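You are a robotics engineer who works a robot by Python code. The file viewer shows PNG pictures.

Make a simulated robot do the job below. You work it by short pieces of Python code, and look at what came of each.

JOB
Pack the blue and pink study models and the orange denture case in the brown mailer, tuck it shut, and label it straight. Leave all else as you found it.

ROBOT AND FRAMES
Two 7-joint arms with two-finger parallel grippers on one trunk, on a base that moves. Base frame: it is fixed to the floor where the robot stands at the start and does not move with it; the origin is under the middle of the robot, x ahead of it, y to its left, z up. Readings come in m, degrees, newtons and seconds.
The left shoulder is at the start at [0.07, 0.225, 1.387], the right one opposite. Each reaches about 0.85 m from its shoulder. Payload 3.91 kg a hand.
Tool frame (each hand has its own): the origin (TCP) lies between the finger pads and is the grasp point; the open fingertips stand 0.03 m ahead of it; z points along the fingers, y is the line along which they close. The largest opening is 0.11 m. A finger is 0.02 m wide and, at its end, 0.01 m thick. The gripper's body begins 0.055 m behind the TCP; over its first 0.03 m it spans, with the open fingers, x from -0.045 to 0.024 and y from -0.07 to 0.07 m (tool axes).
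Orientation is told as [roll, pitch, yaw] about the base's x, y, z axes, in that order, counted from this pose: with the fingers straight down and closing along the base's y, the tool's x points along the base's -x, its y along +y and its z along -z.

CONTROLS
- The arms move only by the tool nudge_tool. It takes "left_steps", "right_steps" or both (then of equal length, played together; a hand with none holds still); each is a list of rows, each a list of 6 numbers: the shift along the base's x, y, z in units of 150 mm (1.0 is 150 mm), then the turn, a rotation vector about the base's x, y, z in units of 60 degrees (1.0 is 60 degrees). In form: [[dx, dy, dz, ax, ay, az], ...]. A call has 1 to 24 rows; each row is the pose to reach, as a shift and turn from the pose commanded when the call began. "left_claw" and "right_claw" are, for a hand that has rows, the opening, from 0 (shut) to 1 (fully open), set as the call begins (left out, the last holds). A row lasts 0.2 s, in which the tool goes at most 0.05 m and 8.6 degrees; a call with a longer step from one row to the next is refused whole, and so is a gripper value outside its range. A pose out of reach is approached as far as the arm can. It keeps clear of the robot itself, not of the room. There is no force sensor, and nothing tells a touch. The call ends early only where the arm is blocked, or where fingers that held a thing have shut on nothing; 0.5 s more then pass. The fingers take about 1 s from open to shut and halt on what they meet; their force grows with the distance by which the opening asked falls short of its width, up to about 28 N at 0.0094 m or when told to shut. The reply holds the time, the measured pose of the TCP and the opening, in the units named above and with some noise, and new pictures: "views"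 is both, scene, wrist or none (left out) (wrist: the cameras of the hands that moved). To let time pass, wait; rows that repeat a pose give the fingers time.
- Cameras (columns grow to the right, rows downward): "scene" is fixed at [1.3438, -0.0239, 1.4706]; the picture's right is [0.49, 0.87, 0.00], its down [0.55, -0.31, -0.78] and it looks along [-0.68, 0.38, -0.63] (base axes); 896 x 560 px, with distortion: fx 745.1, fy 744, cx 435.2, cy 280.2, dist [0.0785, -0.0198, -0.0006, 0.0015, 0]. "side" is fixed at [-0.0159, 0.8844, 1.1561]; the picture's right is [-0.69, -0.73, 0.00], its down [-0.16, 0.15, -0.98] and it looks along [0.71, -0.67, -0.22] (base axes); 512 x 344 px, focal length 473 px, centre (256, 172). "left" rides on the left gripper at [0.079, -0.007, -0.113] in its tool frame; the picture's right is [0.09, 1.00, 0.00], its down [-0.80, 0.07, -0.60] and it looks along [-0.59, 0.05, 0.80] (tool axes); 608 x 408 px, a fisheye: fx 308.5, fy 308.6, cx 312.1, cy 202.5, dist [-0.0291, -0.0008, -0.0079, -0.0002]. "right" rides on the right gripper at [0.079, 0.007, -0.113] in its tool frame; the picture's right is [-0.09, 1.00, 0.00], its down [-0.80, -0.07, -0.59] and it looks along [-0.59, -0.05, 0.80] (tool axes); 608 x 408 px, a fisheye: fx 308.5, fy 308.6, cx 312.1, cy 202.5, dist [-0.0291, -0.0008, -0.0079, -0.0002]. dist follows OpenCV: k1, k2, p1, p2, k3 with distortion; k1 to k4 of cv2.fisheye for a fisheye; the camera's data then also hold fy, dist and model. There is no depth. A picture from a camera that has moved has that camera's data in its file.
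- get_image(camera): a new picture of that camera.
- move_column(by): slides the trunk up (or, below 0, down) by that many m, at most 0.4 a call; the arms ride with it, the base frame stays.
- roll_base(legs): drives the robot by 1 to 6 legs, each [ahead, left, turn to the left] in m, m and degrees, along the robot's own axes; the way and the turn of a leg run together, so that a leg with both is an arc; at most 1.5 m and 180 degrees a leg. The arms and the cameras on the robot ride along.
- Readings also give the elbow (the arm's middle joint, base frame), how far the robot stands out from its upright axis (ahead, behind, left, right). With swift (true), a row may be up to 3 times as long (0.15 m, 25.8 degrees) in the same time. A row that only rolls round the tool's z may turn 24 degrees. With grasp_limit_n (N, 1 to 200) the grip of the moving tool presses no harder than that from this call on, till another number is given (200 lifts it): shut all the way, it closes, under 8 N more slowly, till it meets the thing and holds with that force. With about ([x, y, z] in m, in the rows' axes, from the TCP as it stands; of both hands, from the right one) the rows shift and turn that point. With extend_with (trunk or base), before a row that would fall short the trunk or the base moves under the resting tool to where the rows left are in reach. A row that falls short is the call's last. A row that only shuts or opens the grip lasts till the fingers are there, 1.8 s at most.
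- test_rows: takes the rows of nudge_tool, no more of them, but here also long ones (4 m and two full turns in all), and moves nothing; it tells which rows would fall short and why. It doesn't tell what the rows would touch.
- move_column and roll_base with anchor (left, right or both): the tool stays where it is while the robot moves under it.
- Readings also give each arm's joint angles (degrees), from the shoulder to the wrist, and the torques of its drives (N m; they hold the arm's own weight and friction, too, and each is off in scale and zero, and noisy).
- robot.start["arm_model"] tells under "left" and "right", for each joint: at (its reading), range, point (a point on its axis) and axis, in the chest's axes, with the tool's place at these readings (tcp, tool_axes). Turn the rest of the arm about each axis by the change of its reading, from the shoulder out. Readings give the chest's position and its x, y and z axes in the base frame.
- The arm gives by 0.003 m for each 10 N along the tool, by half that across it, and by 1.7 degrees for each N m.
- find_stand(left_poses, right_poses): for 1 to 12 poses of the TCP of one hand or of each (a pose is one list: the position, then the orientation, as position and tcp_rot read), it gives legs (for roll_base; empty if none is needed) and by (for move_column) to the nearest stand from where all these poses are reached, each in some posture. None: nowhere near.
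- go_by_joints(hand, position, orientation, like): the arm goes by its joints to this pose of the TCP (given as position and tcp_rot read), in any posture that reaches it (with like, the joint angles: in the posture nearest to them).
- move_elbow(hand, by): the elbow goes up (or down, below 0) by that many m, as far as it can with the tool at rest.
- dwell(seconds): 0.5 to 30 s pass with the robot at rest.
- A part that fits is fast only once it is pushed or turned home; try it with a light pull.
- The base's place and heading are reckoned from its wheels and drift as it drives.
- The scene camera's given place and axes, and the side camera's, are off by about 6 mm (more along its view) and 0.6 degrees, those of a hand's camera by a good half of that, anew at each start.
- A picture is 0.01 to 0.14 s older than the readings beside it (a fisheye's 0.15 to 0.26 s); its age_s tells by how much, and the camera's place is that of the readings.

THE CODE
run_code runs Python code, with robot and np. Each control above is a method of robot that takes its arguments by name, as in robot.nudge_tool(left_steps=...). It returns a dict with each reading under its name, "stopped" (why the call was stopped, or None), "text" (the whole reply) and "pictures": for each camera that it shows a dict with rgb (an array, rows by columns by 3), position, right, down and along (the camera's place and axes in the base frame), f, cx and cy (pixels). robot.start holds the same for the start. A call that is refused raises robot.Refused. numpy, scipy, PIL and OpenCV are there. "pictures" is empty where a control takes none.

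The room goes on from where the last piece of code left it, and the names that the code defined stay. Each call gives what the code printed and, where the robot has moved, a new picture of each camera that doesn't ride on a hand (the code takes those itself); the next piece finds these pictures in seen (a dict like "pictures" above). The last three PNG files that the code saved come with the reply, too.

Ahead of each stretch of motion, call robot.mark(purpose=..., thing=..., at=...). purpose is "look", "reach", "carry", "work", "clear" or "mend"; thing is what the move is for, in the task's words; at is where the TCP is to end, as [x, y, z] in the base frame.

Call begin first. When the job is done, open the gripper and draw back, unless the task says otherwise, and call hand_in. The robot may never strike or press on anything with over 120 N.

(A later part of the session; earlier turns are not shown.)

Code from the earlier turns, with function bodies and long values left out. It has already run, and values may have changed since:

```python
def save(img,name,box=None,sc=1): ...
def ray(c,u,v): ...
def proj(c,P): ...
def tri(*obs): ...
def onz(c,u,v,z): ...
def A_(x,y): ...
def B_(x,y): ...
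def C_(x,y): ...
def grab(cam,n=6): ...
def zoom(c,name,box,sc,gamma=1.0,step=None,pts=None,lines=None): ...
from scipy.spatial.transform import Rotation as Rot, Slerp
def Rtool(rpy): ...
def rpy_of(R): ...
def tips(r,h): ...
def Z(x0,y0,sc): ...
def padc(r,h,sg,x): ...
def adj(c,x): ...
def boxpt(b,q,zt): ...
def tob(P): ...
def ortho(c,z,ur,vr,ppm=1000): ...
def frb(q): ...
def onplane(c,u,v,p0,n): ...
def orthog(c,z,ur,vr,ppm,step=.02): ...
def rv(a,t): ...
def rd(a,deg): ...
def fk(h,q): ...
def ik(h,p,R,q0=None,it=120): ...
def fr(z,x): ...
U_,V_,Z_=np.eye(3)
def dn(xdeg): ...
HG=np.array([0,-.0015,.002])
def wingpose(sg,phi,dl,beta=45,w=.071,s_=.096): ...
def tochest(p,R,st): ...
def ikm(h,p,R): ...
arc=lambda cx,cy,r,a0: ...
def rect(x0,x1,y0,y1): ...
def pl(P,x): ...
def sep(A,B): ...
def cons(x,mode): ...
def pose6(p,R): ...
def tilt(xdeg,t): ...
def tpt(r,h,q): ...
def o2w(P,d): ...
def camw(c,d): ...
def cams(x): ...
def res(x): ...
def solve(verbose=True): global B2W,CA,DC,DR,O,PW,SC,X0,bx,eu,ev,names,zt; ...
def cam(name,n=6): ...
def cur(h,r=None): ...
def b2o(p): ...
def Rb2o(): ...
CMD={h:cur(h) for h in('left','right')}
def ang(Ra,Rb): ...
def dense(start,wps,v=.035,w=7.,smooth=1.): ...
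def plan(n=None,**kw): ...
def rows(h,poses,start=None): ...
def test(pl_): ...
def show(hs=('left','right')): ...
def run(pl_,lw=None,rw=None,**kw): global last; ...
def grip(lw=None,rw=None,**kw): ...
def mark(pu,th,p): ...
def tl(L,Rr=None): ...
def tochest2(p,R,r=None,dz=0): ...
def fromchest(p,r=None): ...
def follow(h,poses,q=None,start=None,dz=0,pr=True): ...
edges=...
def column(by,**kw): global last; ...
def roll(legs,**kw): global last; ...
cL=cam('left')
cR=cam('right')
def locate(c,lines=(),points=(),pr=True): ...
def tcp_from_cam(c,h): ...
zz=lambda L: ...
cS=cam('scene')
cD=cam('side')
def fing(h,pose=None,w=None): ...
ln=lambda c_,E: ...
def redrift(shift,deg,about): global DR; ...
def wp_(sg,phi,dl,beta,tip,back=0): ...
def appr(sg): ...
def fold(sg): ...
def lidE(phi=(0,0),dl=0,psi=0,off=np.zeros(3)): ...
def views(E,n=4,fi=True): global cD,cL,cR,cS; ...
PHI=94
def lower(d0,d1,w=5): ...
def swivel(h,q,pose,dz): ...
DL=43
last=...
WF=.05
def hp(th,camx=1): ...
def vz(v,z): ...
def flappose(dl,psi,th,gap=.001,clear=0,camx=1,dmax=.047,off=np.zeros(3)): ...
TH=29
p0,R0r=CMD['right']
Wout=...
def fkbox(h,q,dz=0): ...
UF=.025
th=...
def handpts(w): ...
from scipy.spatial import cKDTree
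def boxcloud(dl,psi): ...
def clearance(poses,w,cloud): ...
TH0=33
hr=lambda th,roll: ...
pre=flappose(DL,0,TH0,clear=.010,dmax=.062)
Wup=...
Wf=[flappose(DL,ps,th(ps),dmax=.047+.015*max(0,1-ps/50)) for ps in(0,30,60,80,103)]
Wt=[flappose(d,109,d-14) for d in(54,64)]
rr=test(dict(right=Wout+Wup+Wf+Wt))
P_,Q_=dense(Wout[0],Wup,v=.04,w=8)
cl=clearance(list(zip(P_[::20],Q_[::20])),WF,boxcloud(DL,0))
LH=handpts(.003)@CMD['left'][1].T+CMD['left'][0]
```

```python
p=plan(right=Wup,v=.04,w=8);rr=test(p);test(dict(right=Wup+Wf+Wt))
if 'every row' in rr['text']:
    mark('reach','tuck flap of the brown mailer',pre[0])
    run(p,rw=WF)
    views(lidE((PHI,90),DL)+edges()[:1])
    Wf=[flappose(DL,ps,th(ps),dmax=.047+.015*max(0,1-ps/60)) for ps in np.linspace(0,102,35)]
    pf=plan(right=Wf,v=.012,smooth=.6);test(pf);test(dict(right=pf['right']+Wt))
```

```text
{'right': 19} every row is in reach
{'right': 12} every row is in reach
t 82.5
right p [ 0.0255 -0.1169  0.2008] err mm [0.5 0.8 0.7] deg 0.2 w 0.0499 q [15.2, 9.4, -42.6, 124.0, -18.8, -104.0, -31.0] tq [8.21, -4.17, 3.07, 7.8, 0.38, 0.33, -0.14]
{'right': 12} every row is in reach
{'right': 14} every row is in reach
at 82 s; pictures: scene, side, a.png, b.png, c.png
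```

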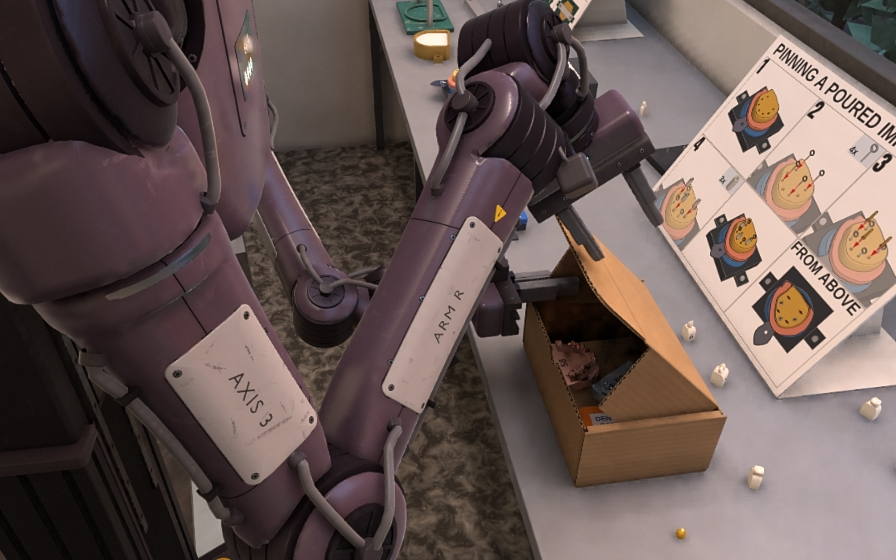

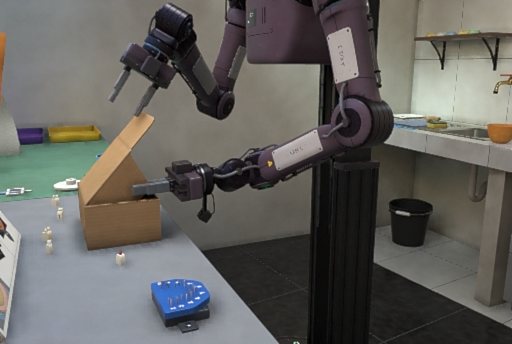

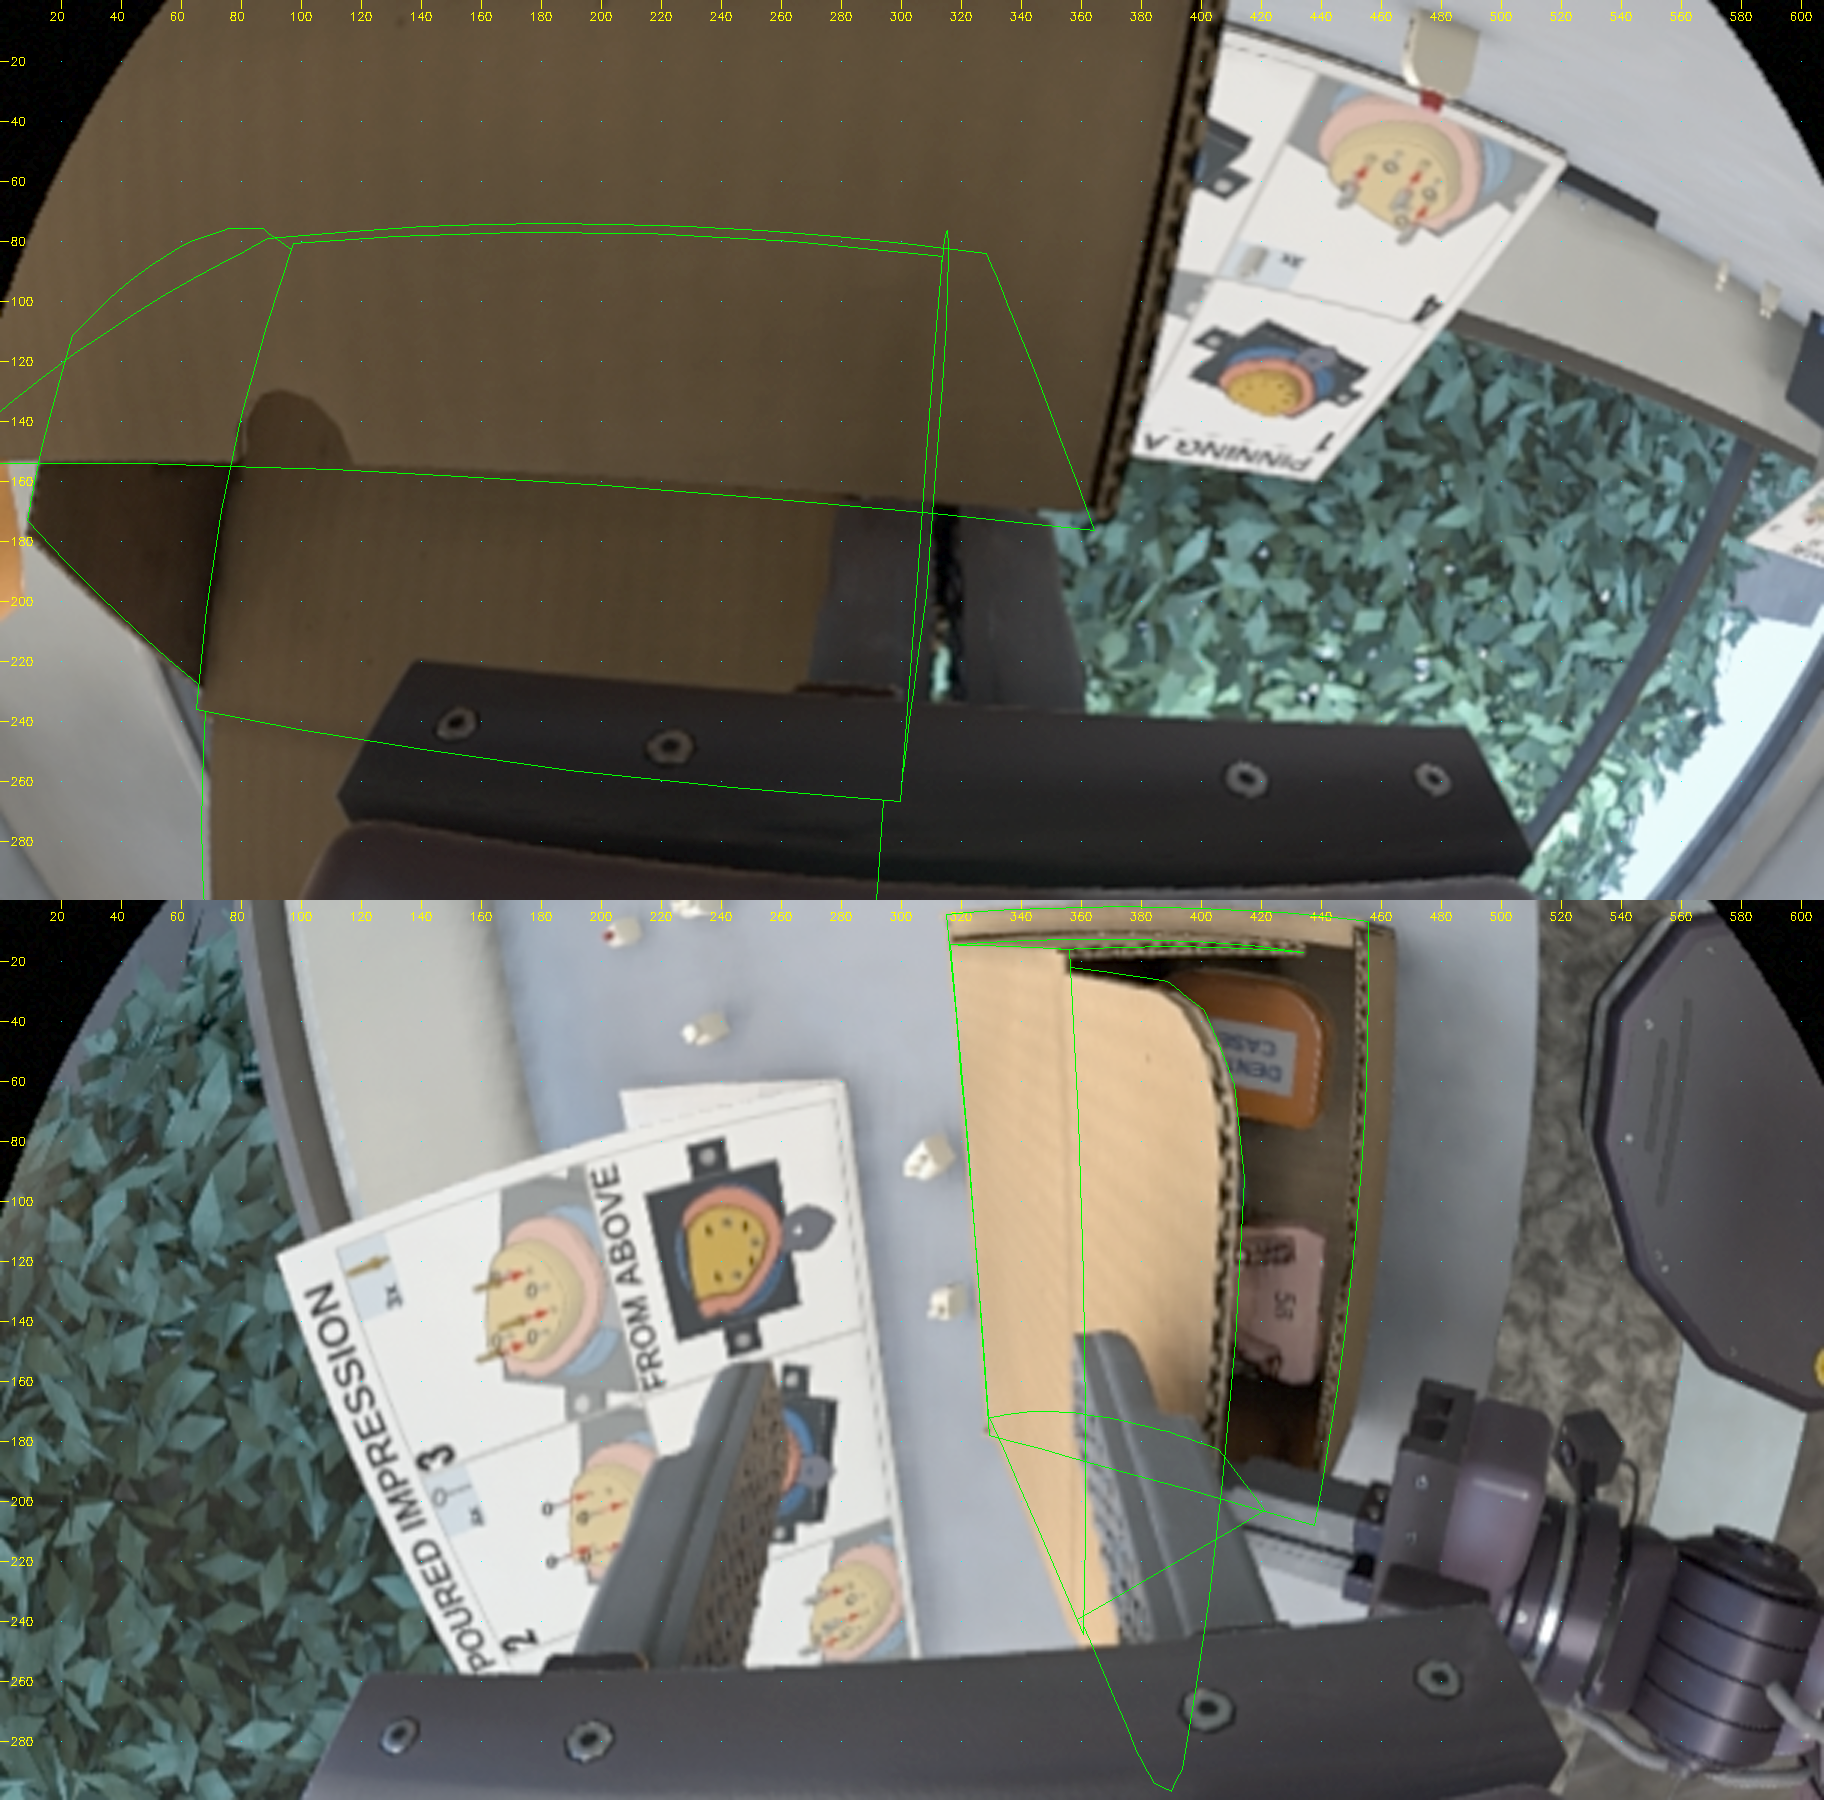

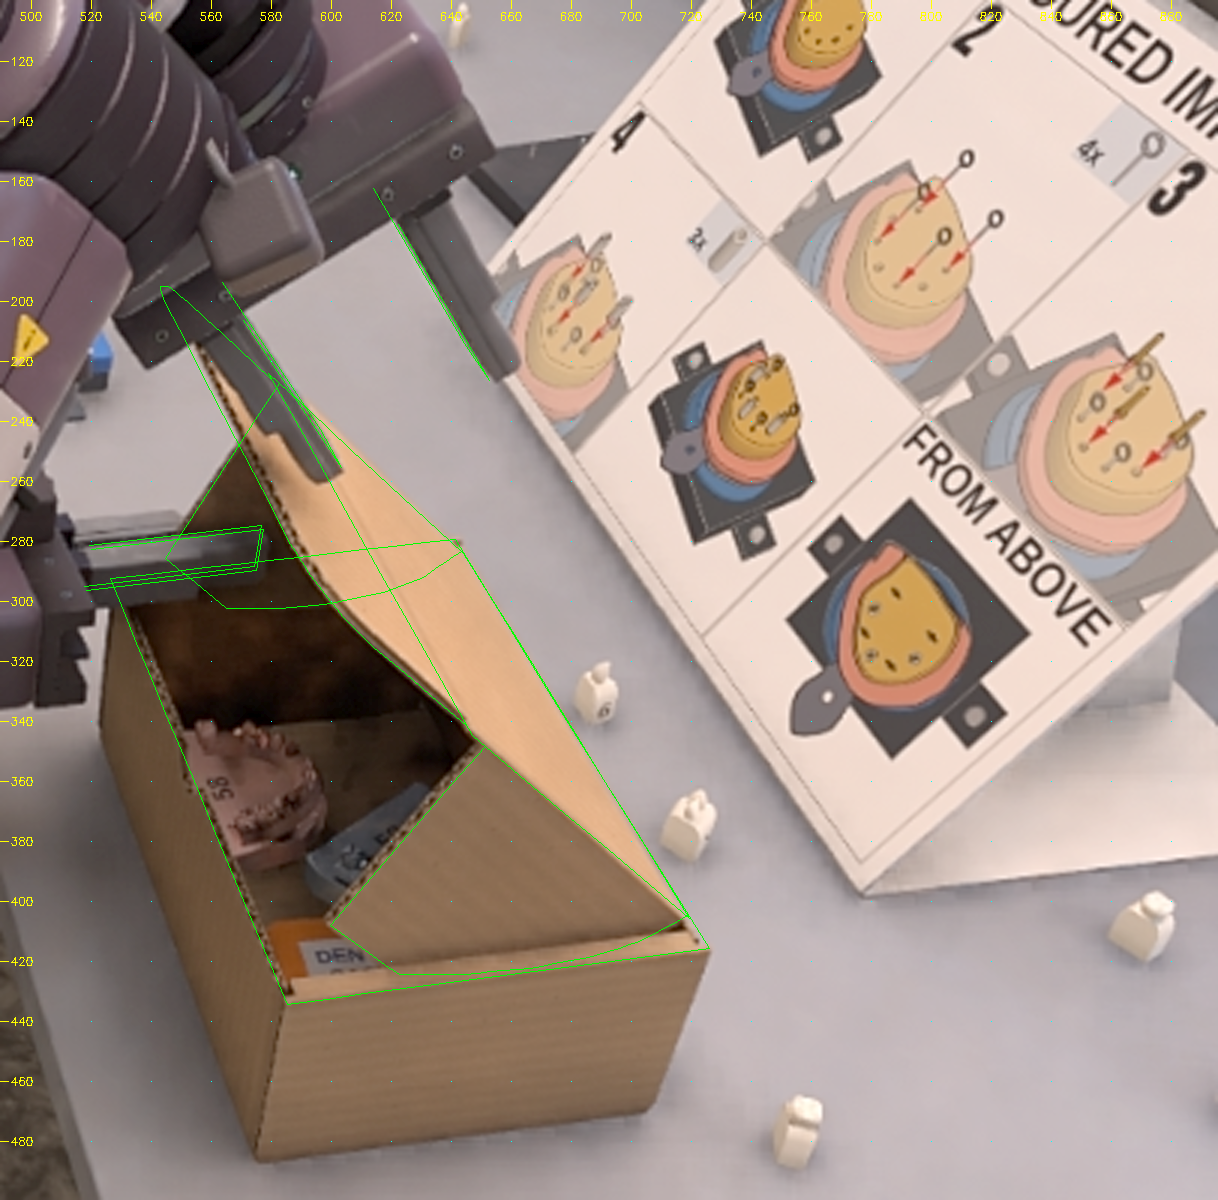

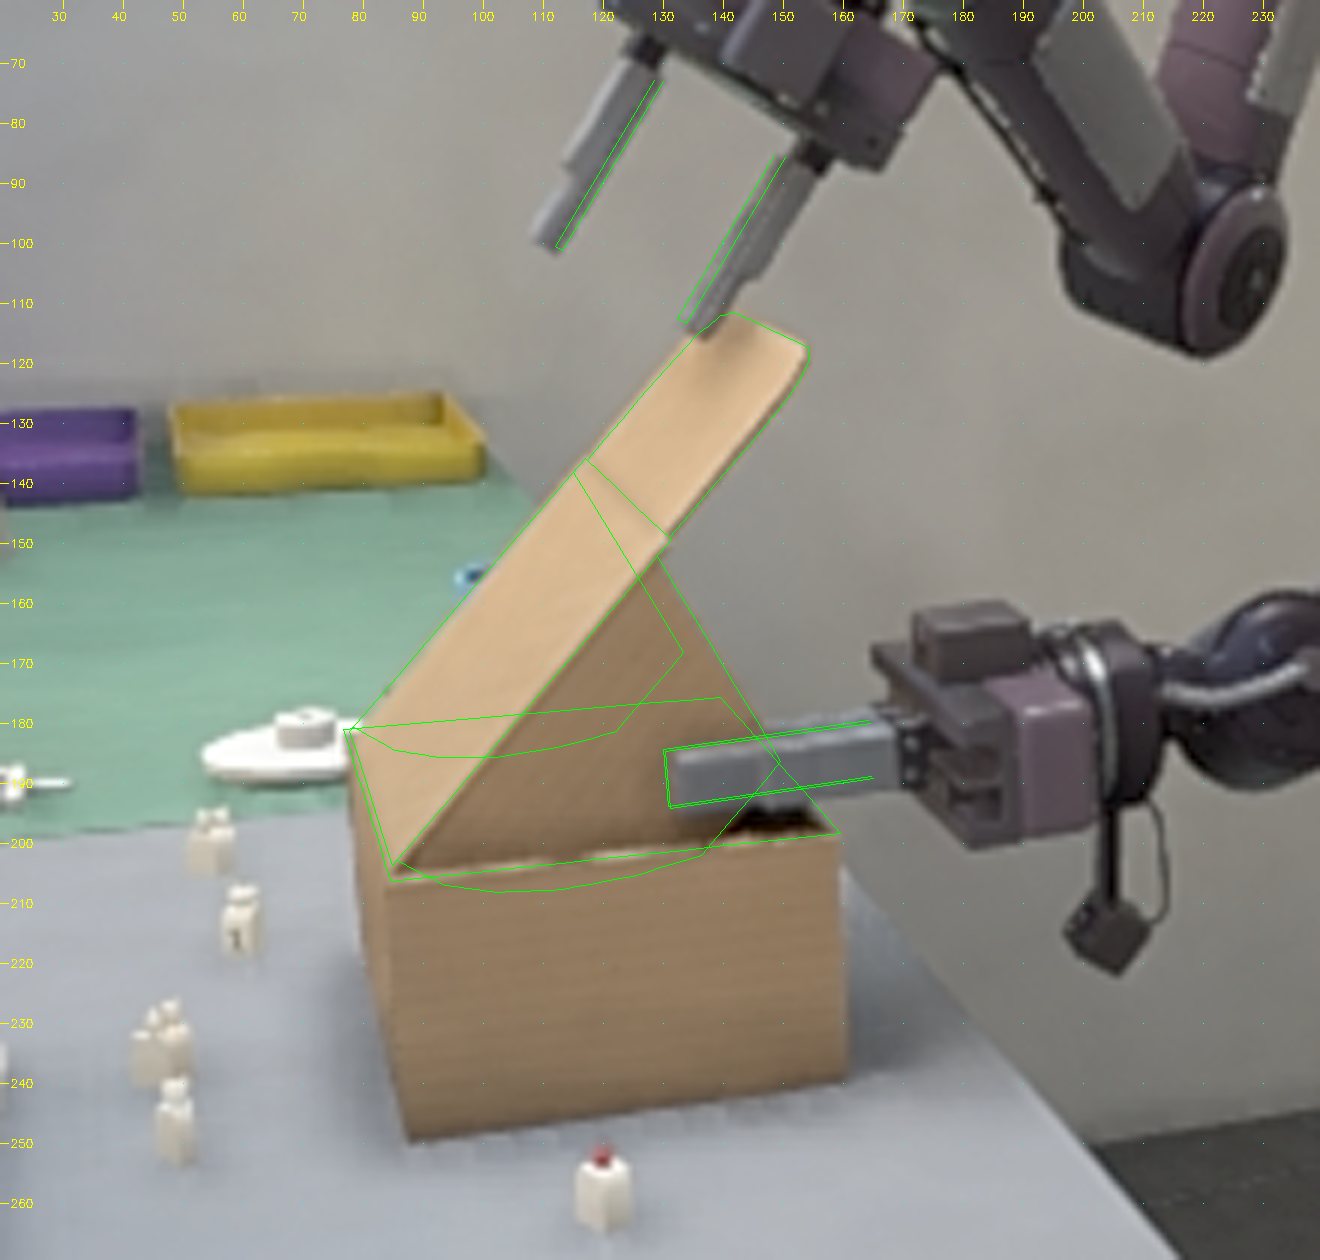

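```python
mark('work','tuck flap of the brown mailer',Wf[-1][0])
run(plan(right=Wf[:19],v=.012,smooth=.6))
views(lidE((PHI,90),DL,54)+edges()[:1])
```

```text
t 84.6
right p [ 0.0261 -0.1382  0.1394] err mm [ 1.1 -1.6 -0.1] deg 0.5 w 0.0499 q [11.3, 15.3, -46.8, 122.1, -15.3, -97.8, -29.1] tq [7.24, -2.7, 3.38, 6.62, 0.41, 0.33, -0.11]
at 85 s; pictures: scene, side, a.png, b.png, c.png
```

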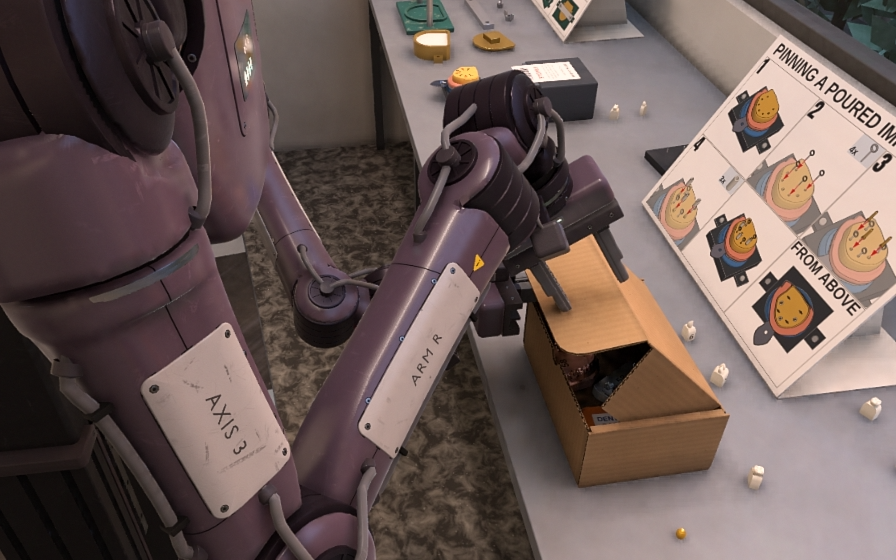

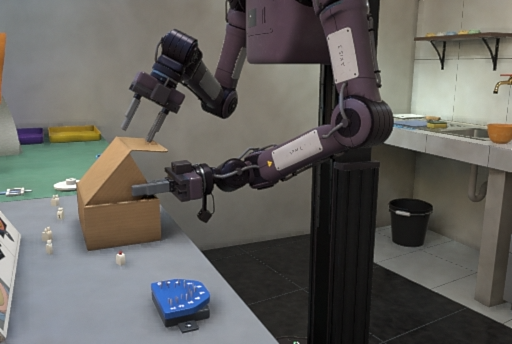

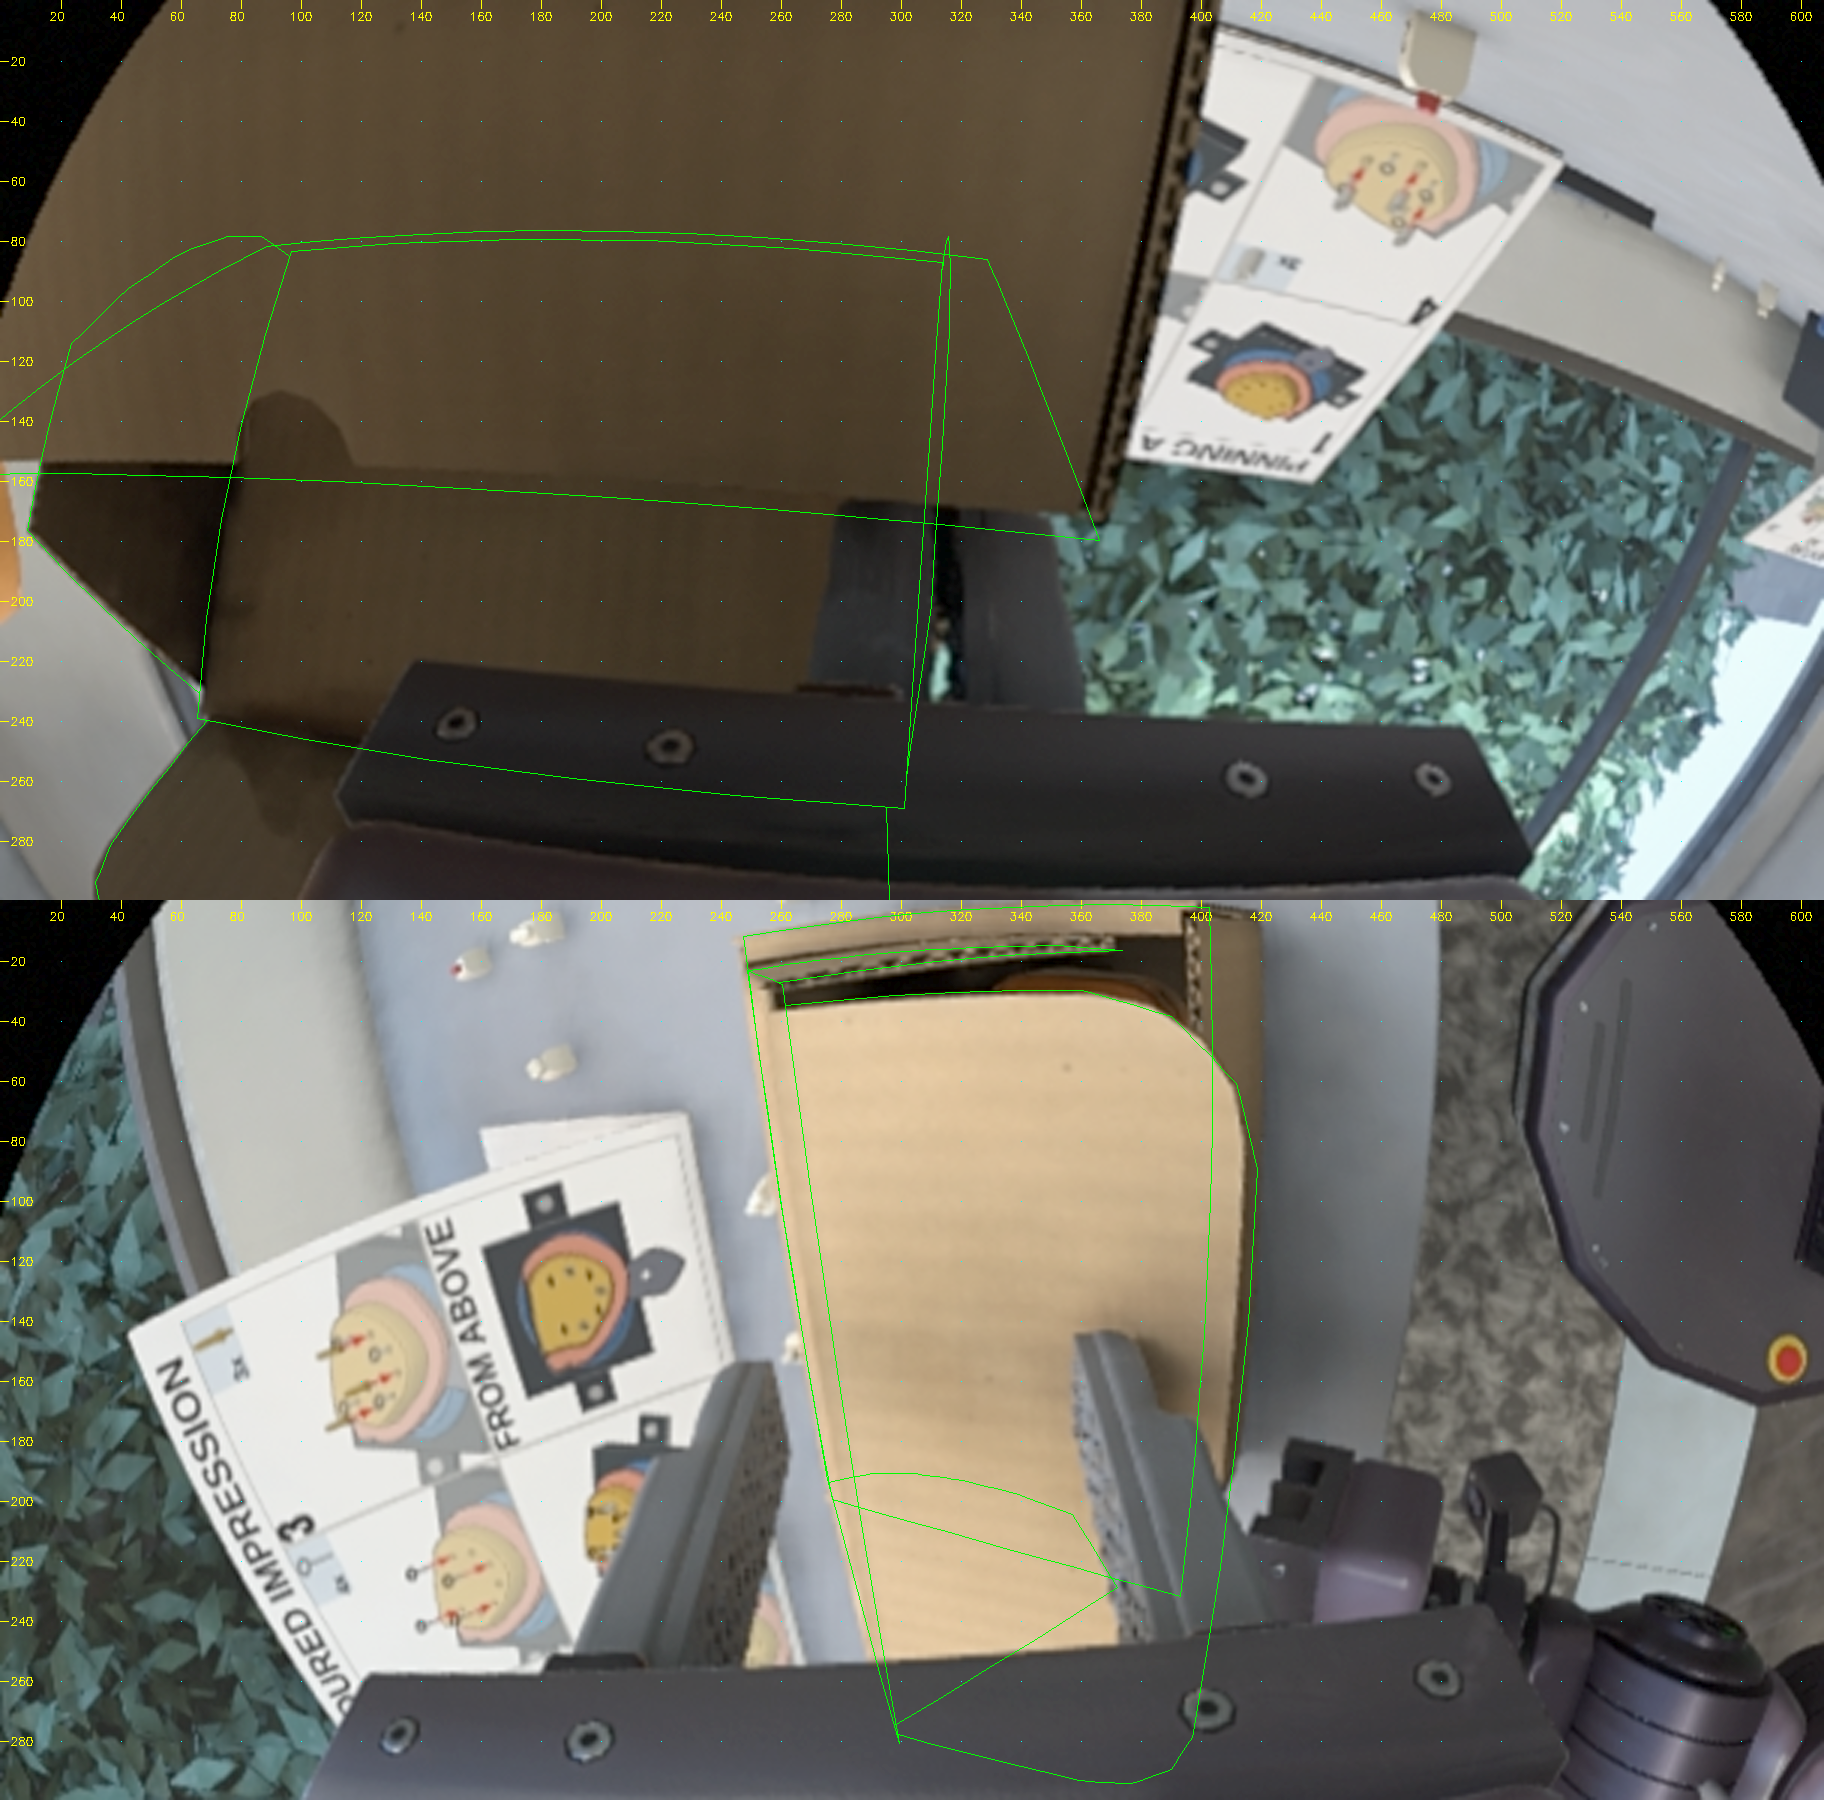

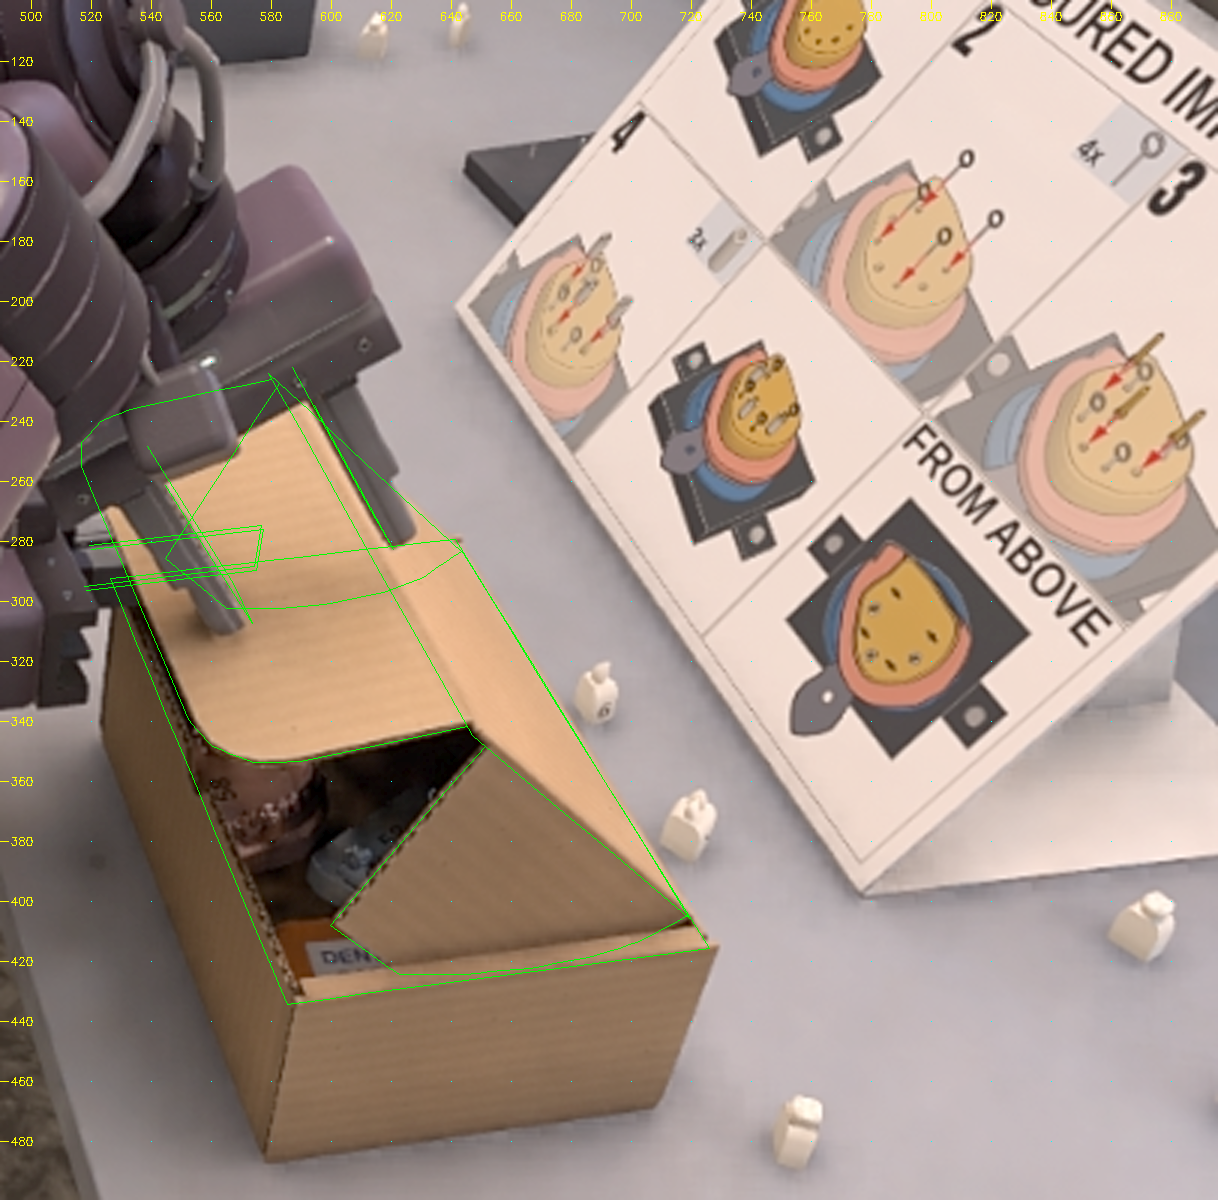

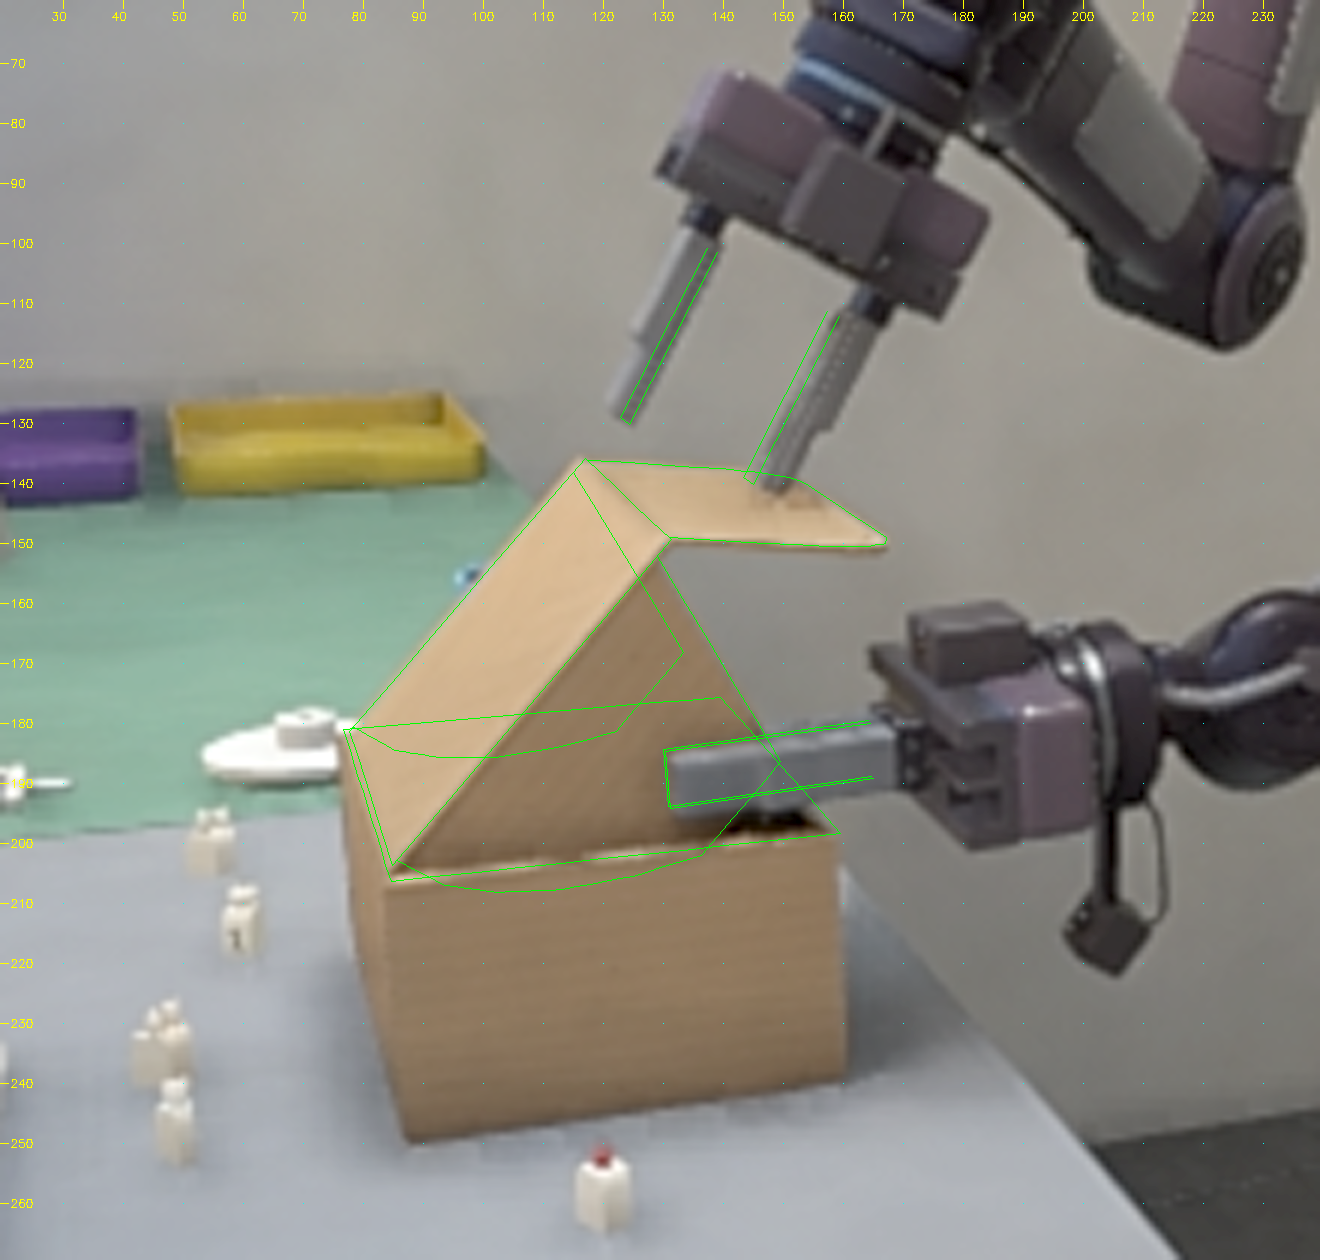

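```python
OFF=np.array([0,.0012,.0003])
Wf2=[flappose(DL,ps,TH,gap=.0015,dmax=.047+.015*max(0,1-ps/60),off=OFF) for ps in np.linspace(57,102,16)]
run(plan(right=Wf2,v=.010,smooth=.6))
def views(E,n=4,fi=True):
    global cL,cR,cS,cD
    cL=cam('left',n);cR=cam('right',n);cS=cam('scene',n);cD=cam('side',n)
    Fg=fing('left')+fing('right') if fi else []
    zoom(cR,'a.png',(120,0,520,300),3,.7,lines=ln(cR,E))
    zoom(cS,'b.png',(490,230,760,500),4,.7,lines=ln(cS,E+Fg));zoom(cD,'c.png',(60,100,220,260),7,.7,lines=ln(cD,E+Fg))
views(lidE((PHI,90),DL,102,OFF)+edges()[:1])
```

```text
t 86.5
right p [ 0.0263 -0.1172  0.115 ] err mm [ 1.3 -3.1 11.3] deg 1.5 w 0.0504 q [14.0, 17.3, -48.6, 116.6, -15.1, -91.8, -26.4] tq [3.61, -0.83, 1.27, -0.36, 0.09, 0.56, -0.06]
at 86 s; pictures: scene, side, a.png, b.png, c.png
```

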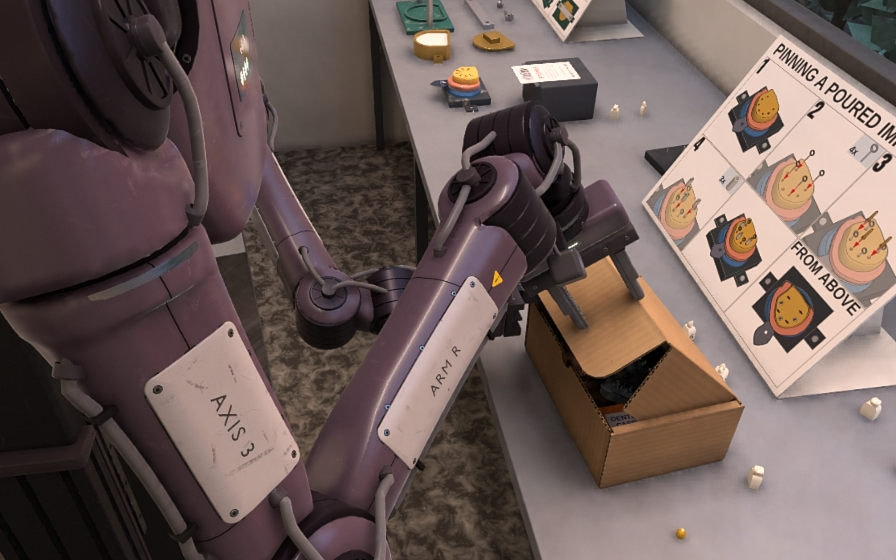

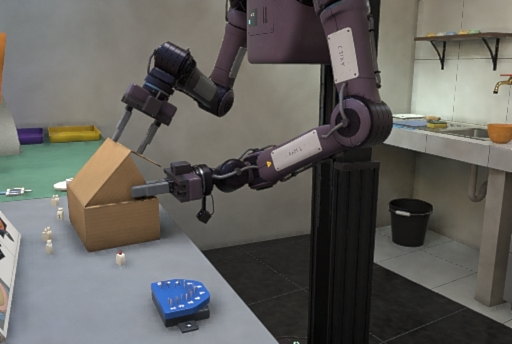

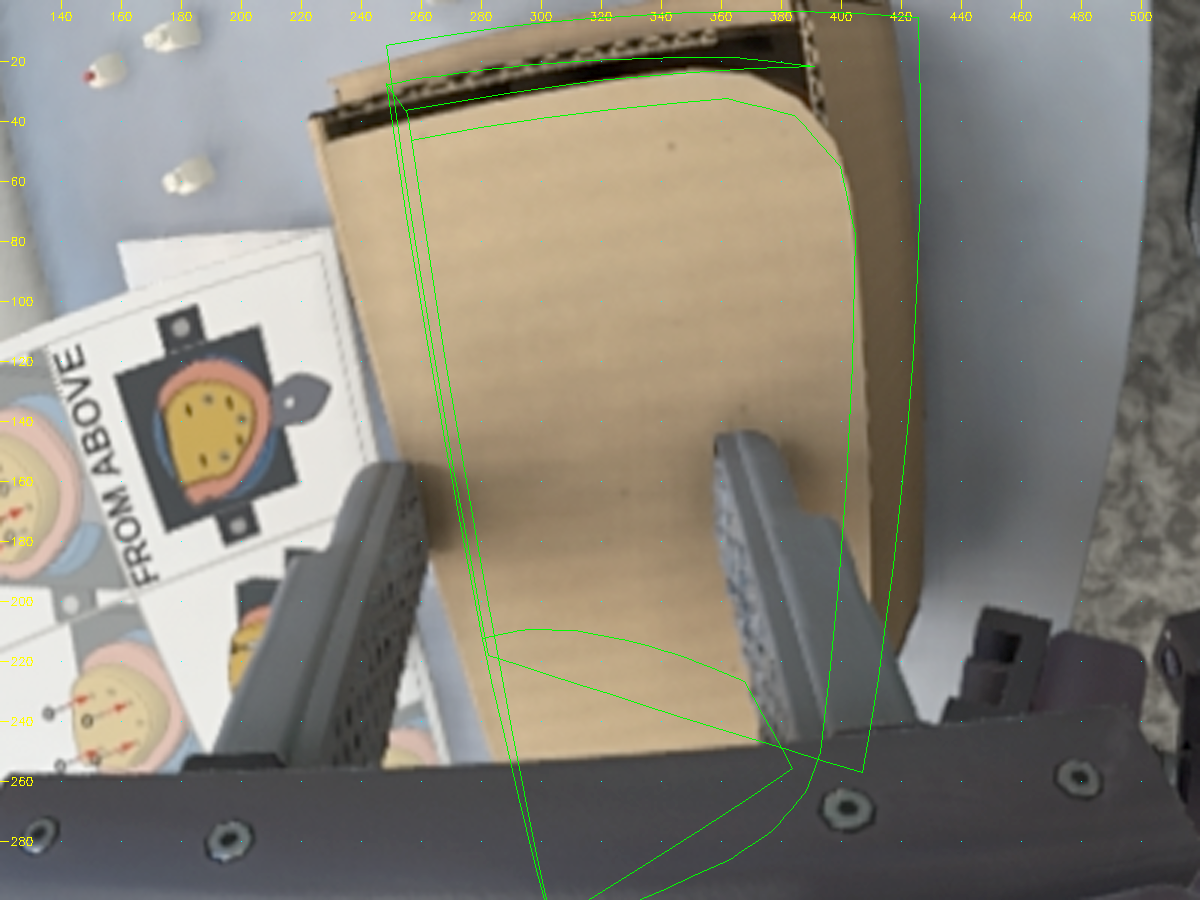

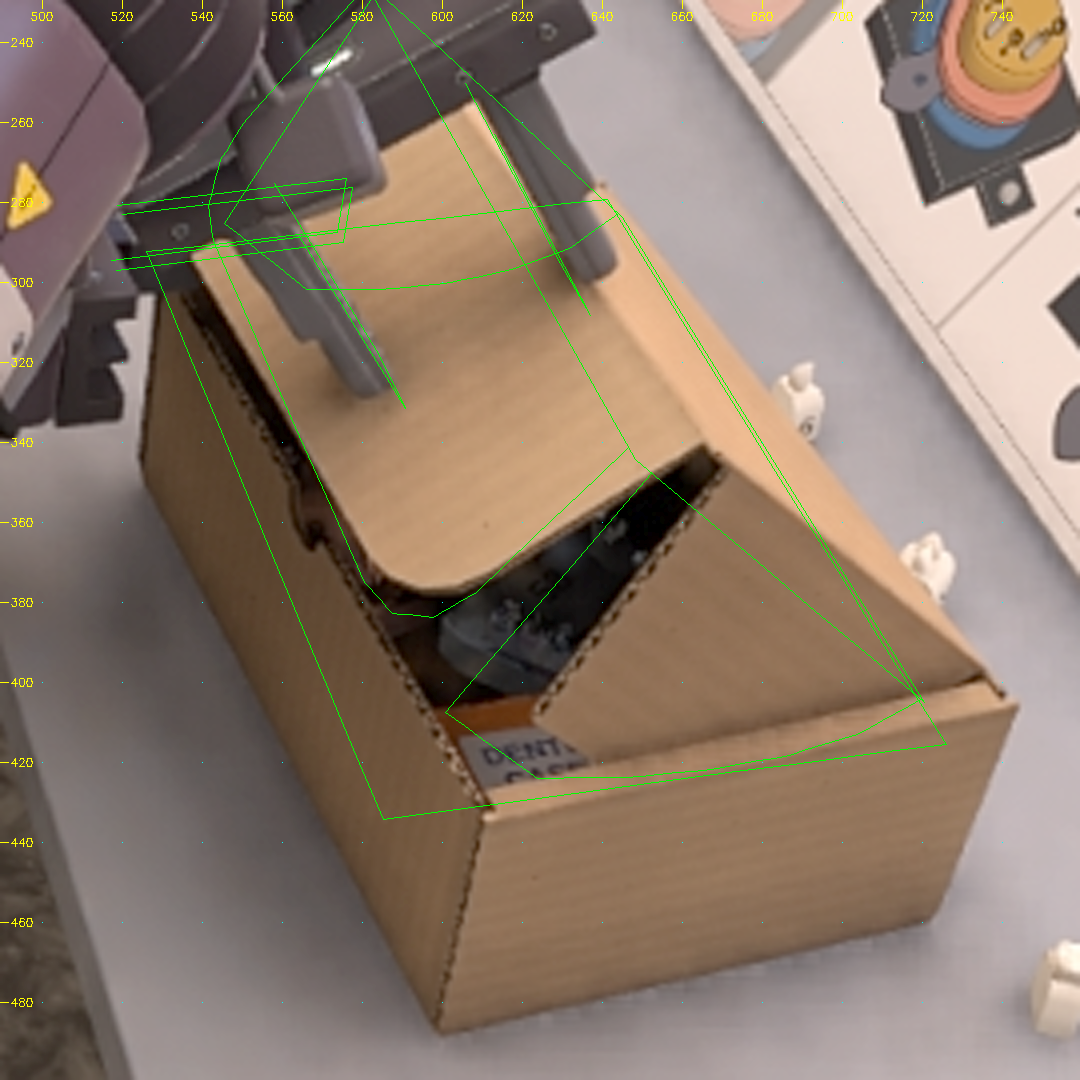

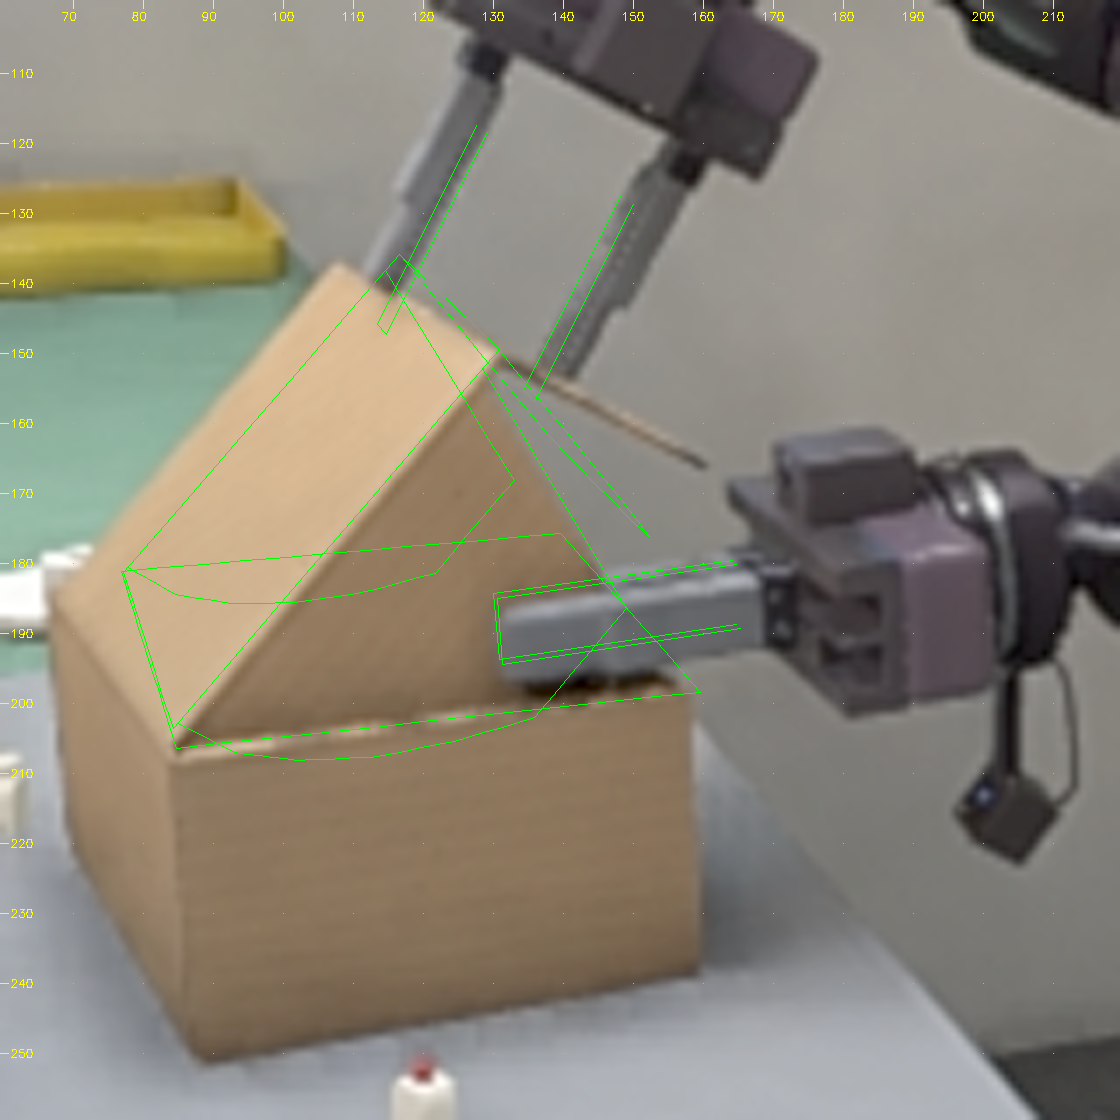

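```python
show(['left'])
Wb=[flappose(DL,ps,TH,gap=.0015,dmax=.047,off=OFF*(ps-72)/30) for ps in np.linspace(98,72,8)]
mark('mend','tuck flap of the brown mailer',Wb[-1][0])
run(plan(right=Wb,v=.008,smooth=.5));show(['left'])
views(lidE((PHI,90),DL,72)+edges()[:1])
```

```text
left p [-0.0953 -0.1185  0.0211] err mm [-3.4  1.3 -0.7] deg 0.8 w 0.0048 q [-5.6, 21.1, -64.3, 88.0, 71.1, 1.4, 25.6] tq [5.35, -3.77, -0.83, 15.03, 0.72, 4.06, 0.06]
t 88.1
right p [ 0.0261 -0.1322  0.1232] err mm [ 1.1 -1.1  0.7] deg 0.2 w 0.0494 q [12.0, 16.3, -47.8, 119.5, -15.3, -95.3, -27.4] tq [6.79, -2.96, 3.05, 7.45, 0.28, 0.05, -0.11]
left p [-0.093  -0.121   0.0246] err mm [-1.1 -1.1  2.8] deg 0.3 w 0.0036 q [-5.9, 21.2, -64.6, 88.7, 71.3, 1.9, 25.5] tq [5.82, -1.28, 1.38, 10.08, 1.18, 1.97, 0.04]
at 88 s; pictures: scene, side, a.png, b.png, c.png
```

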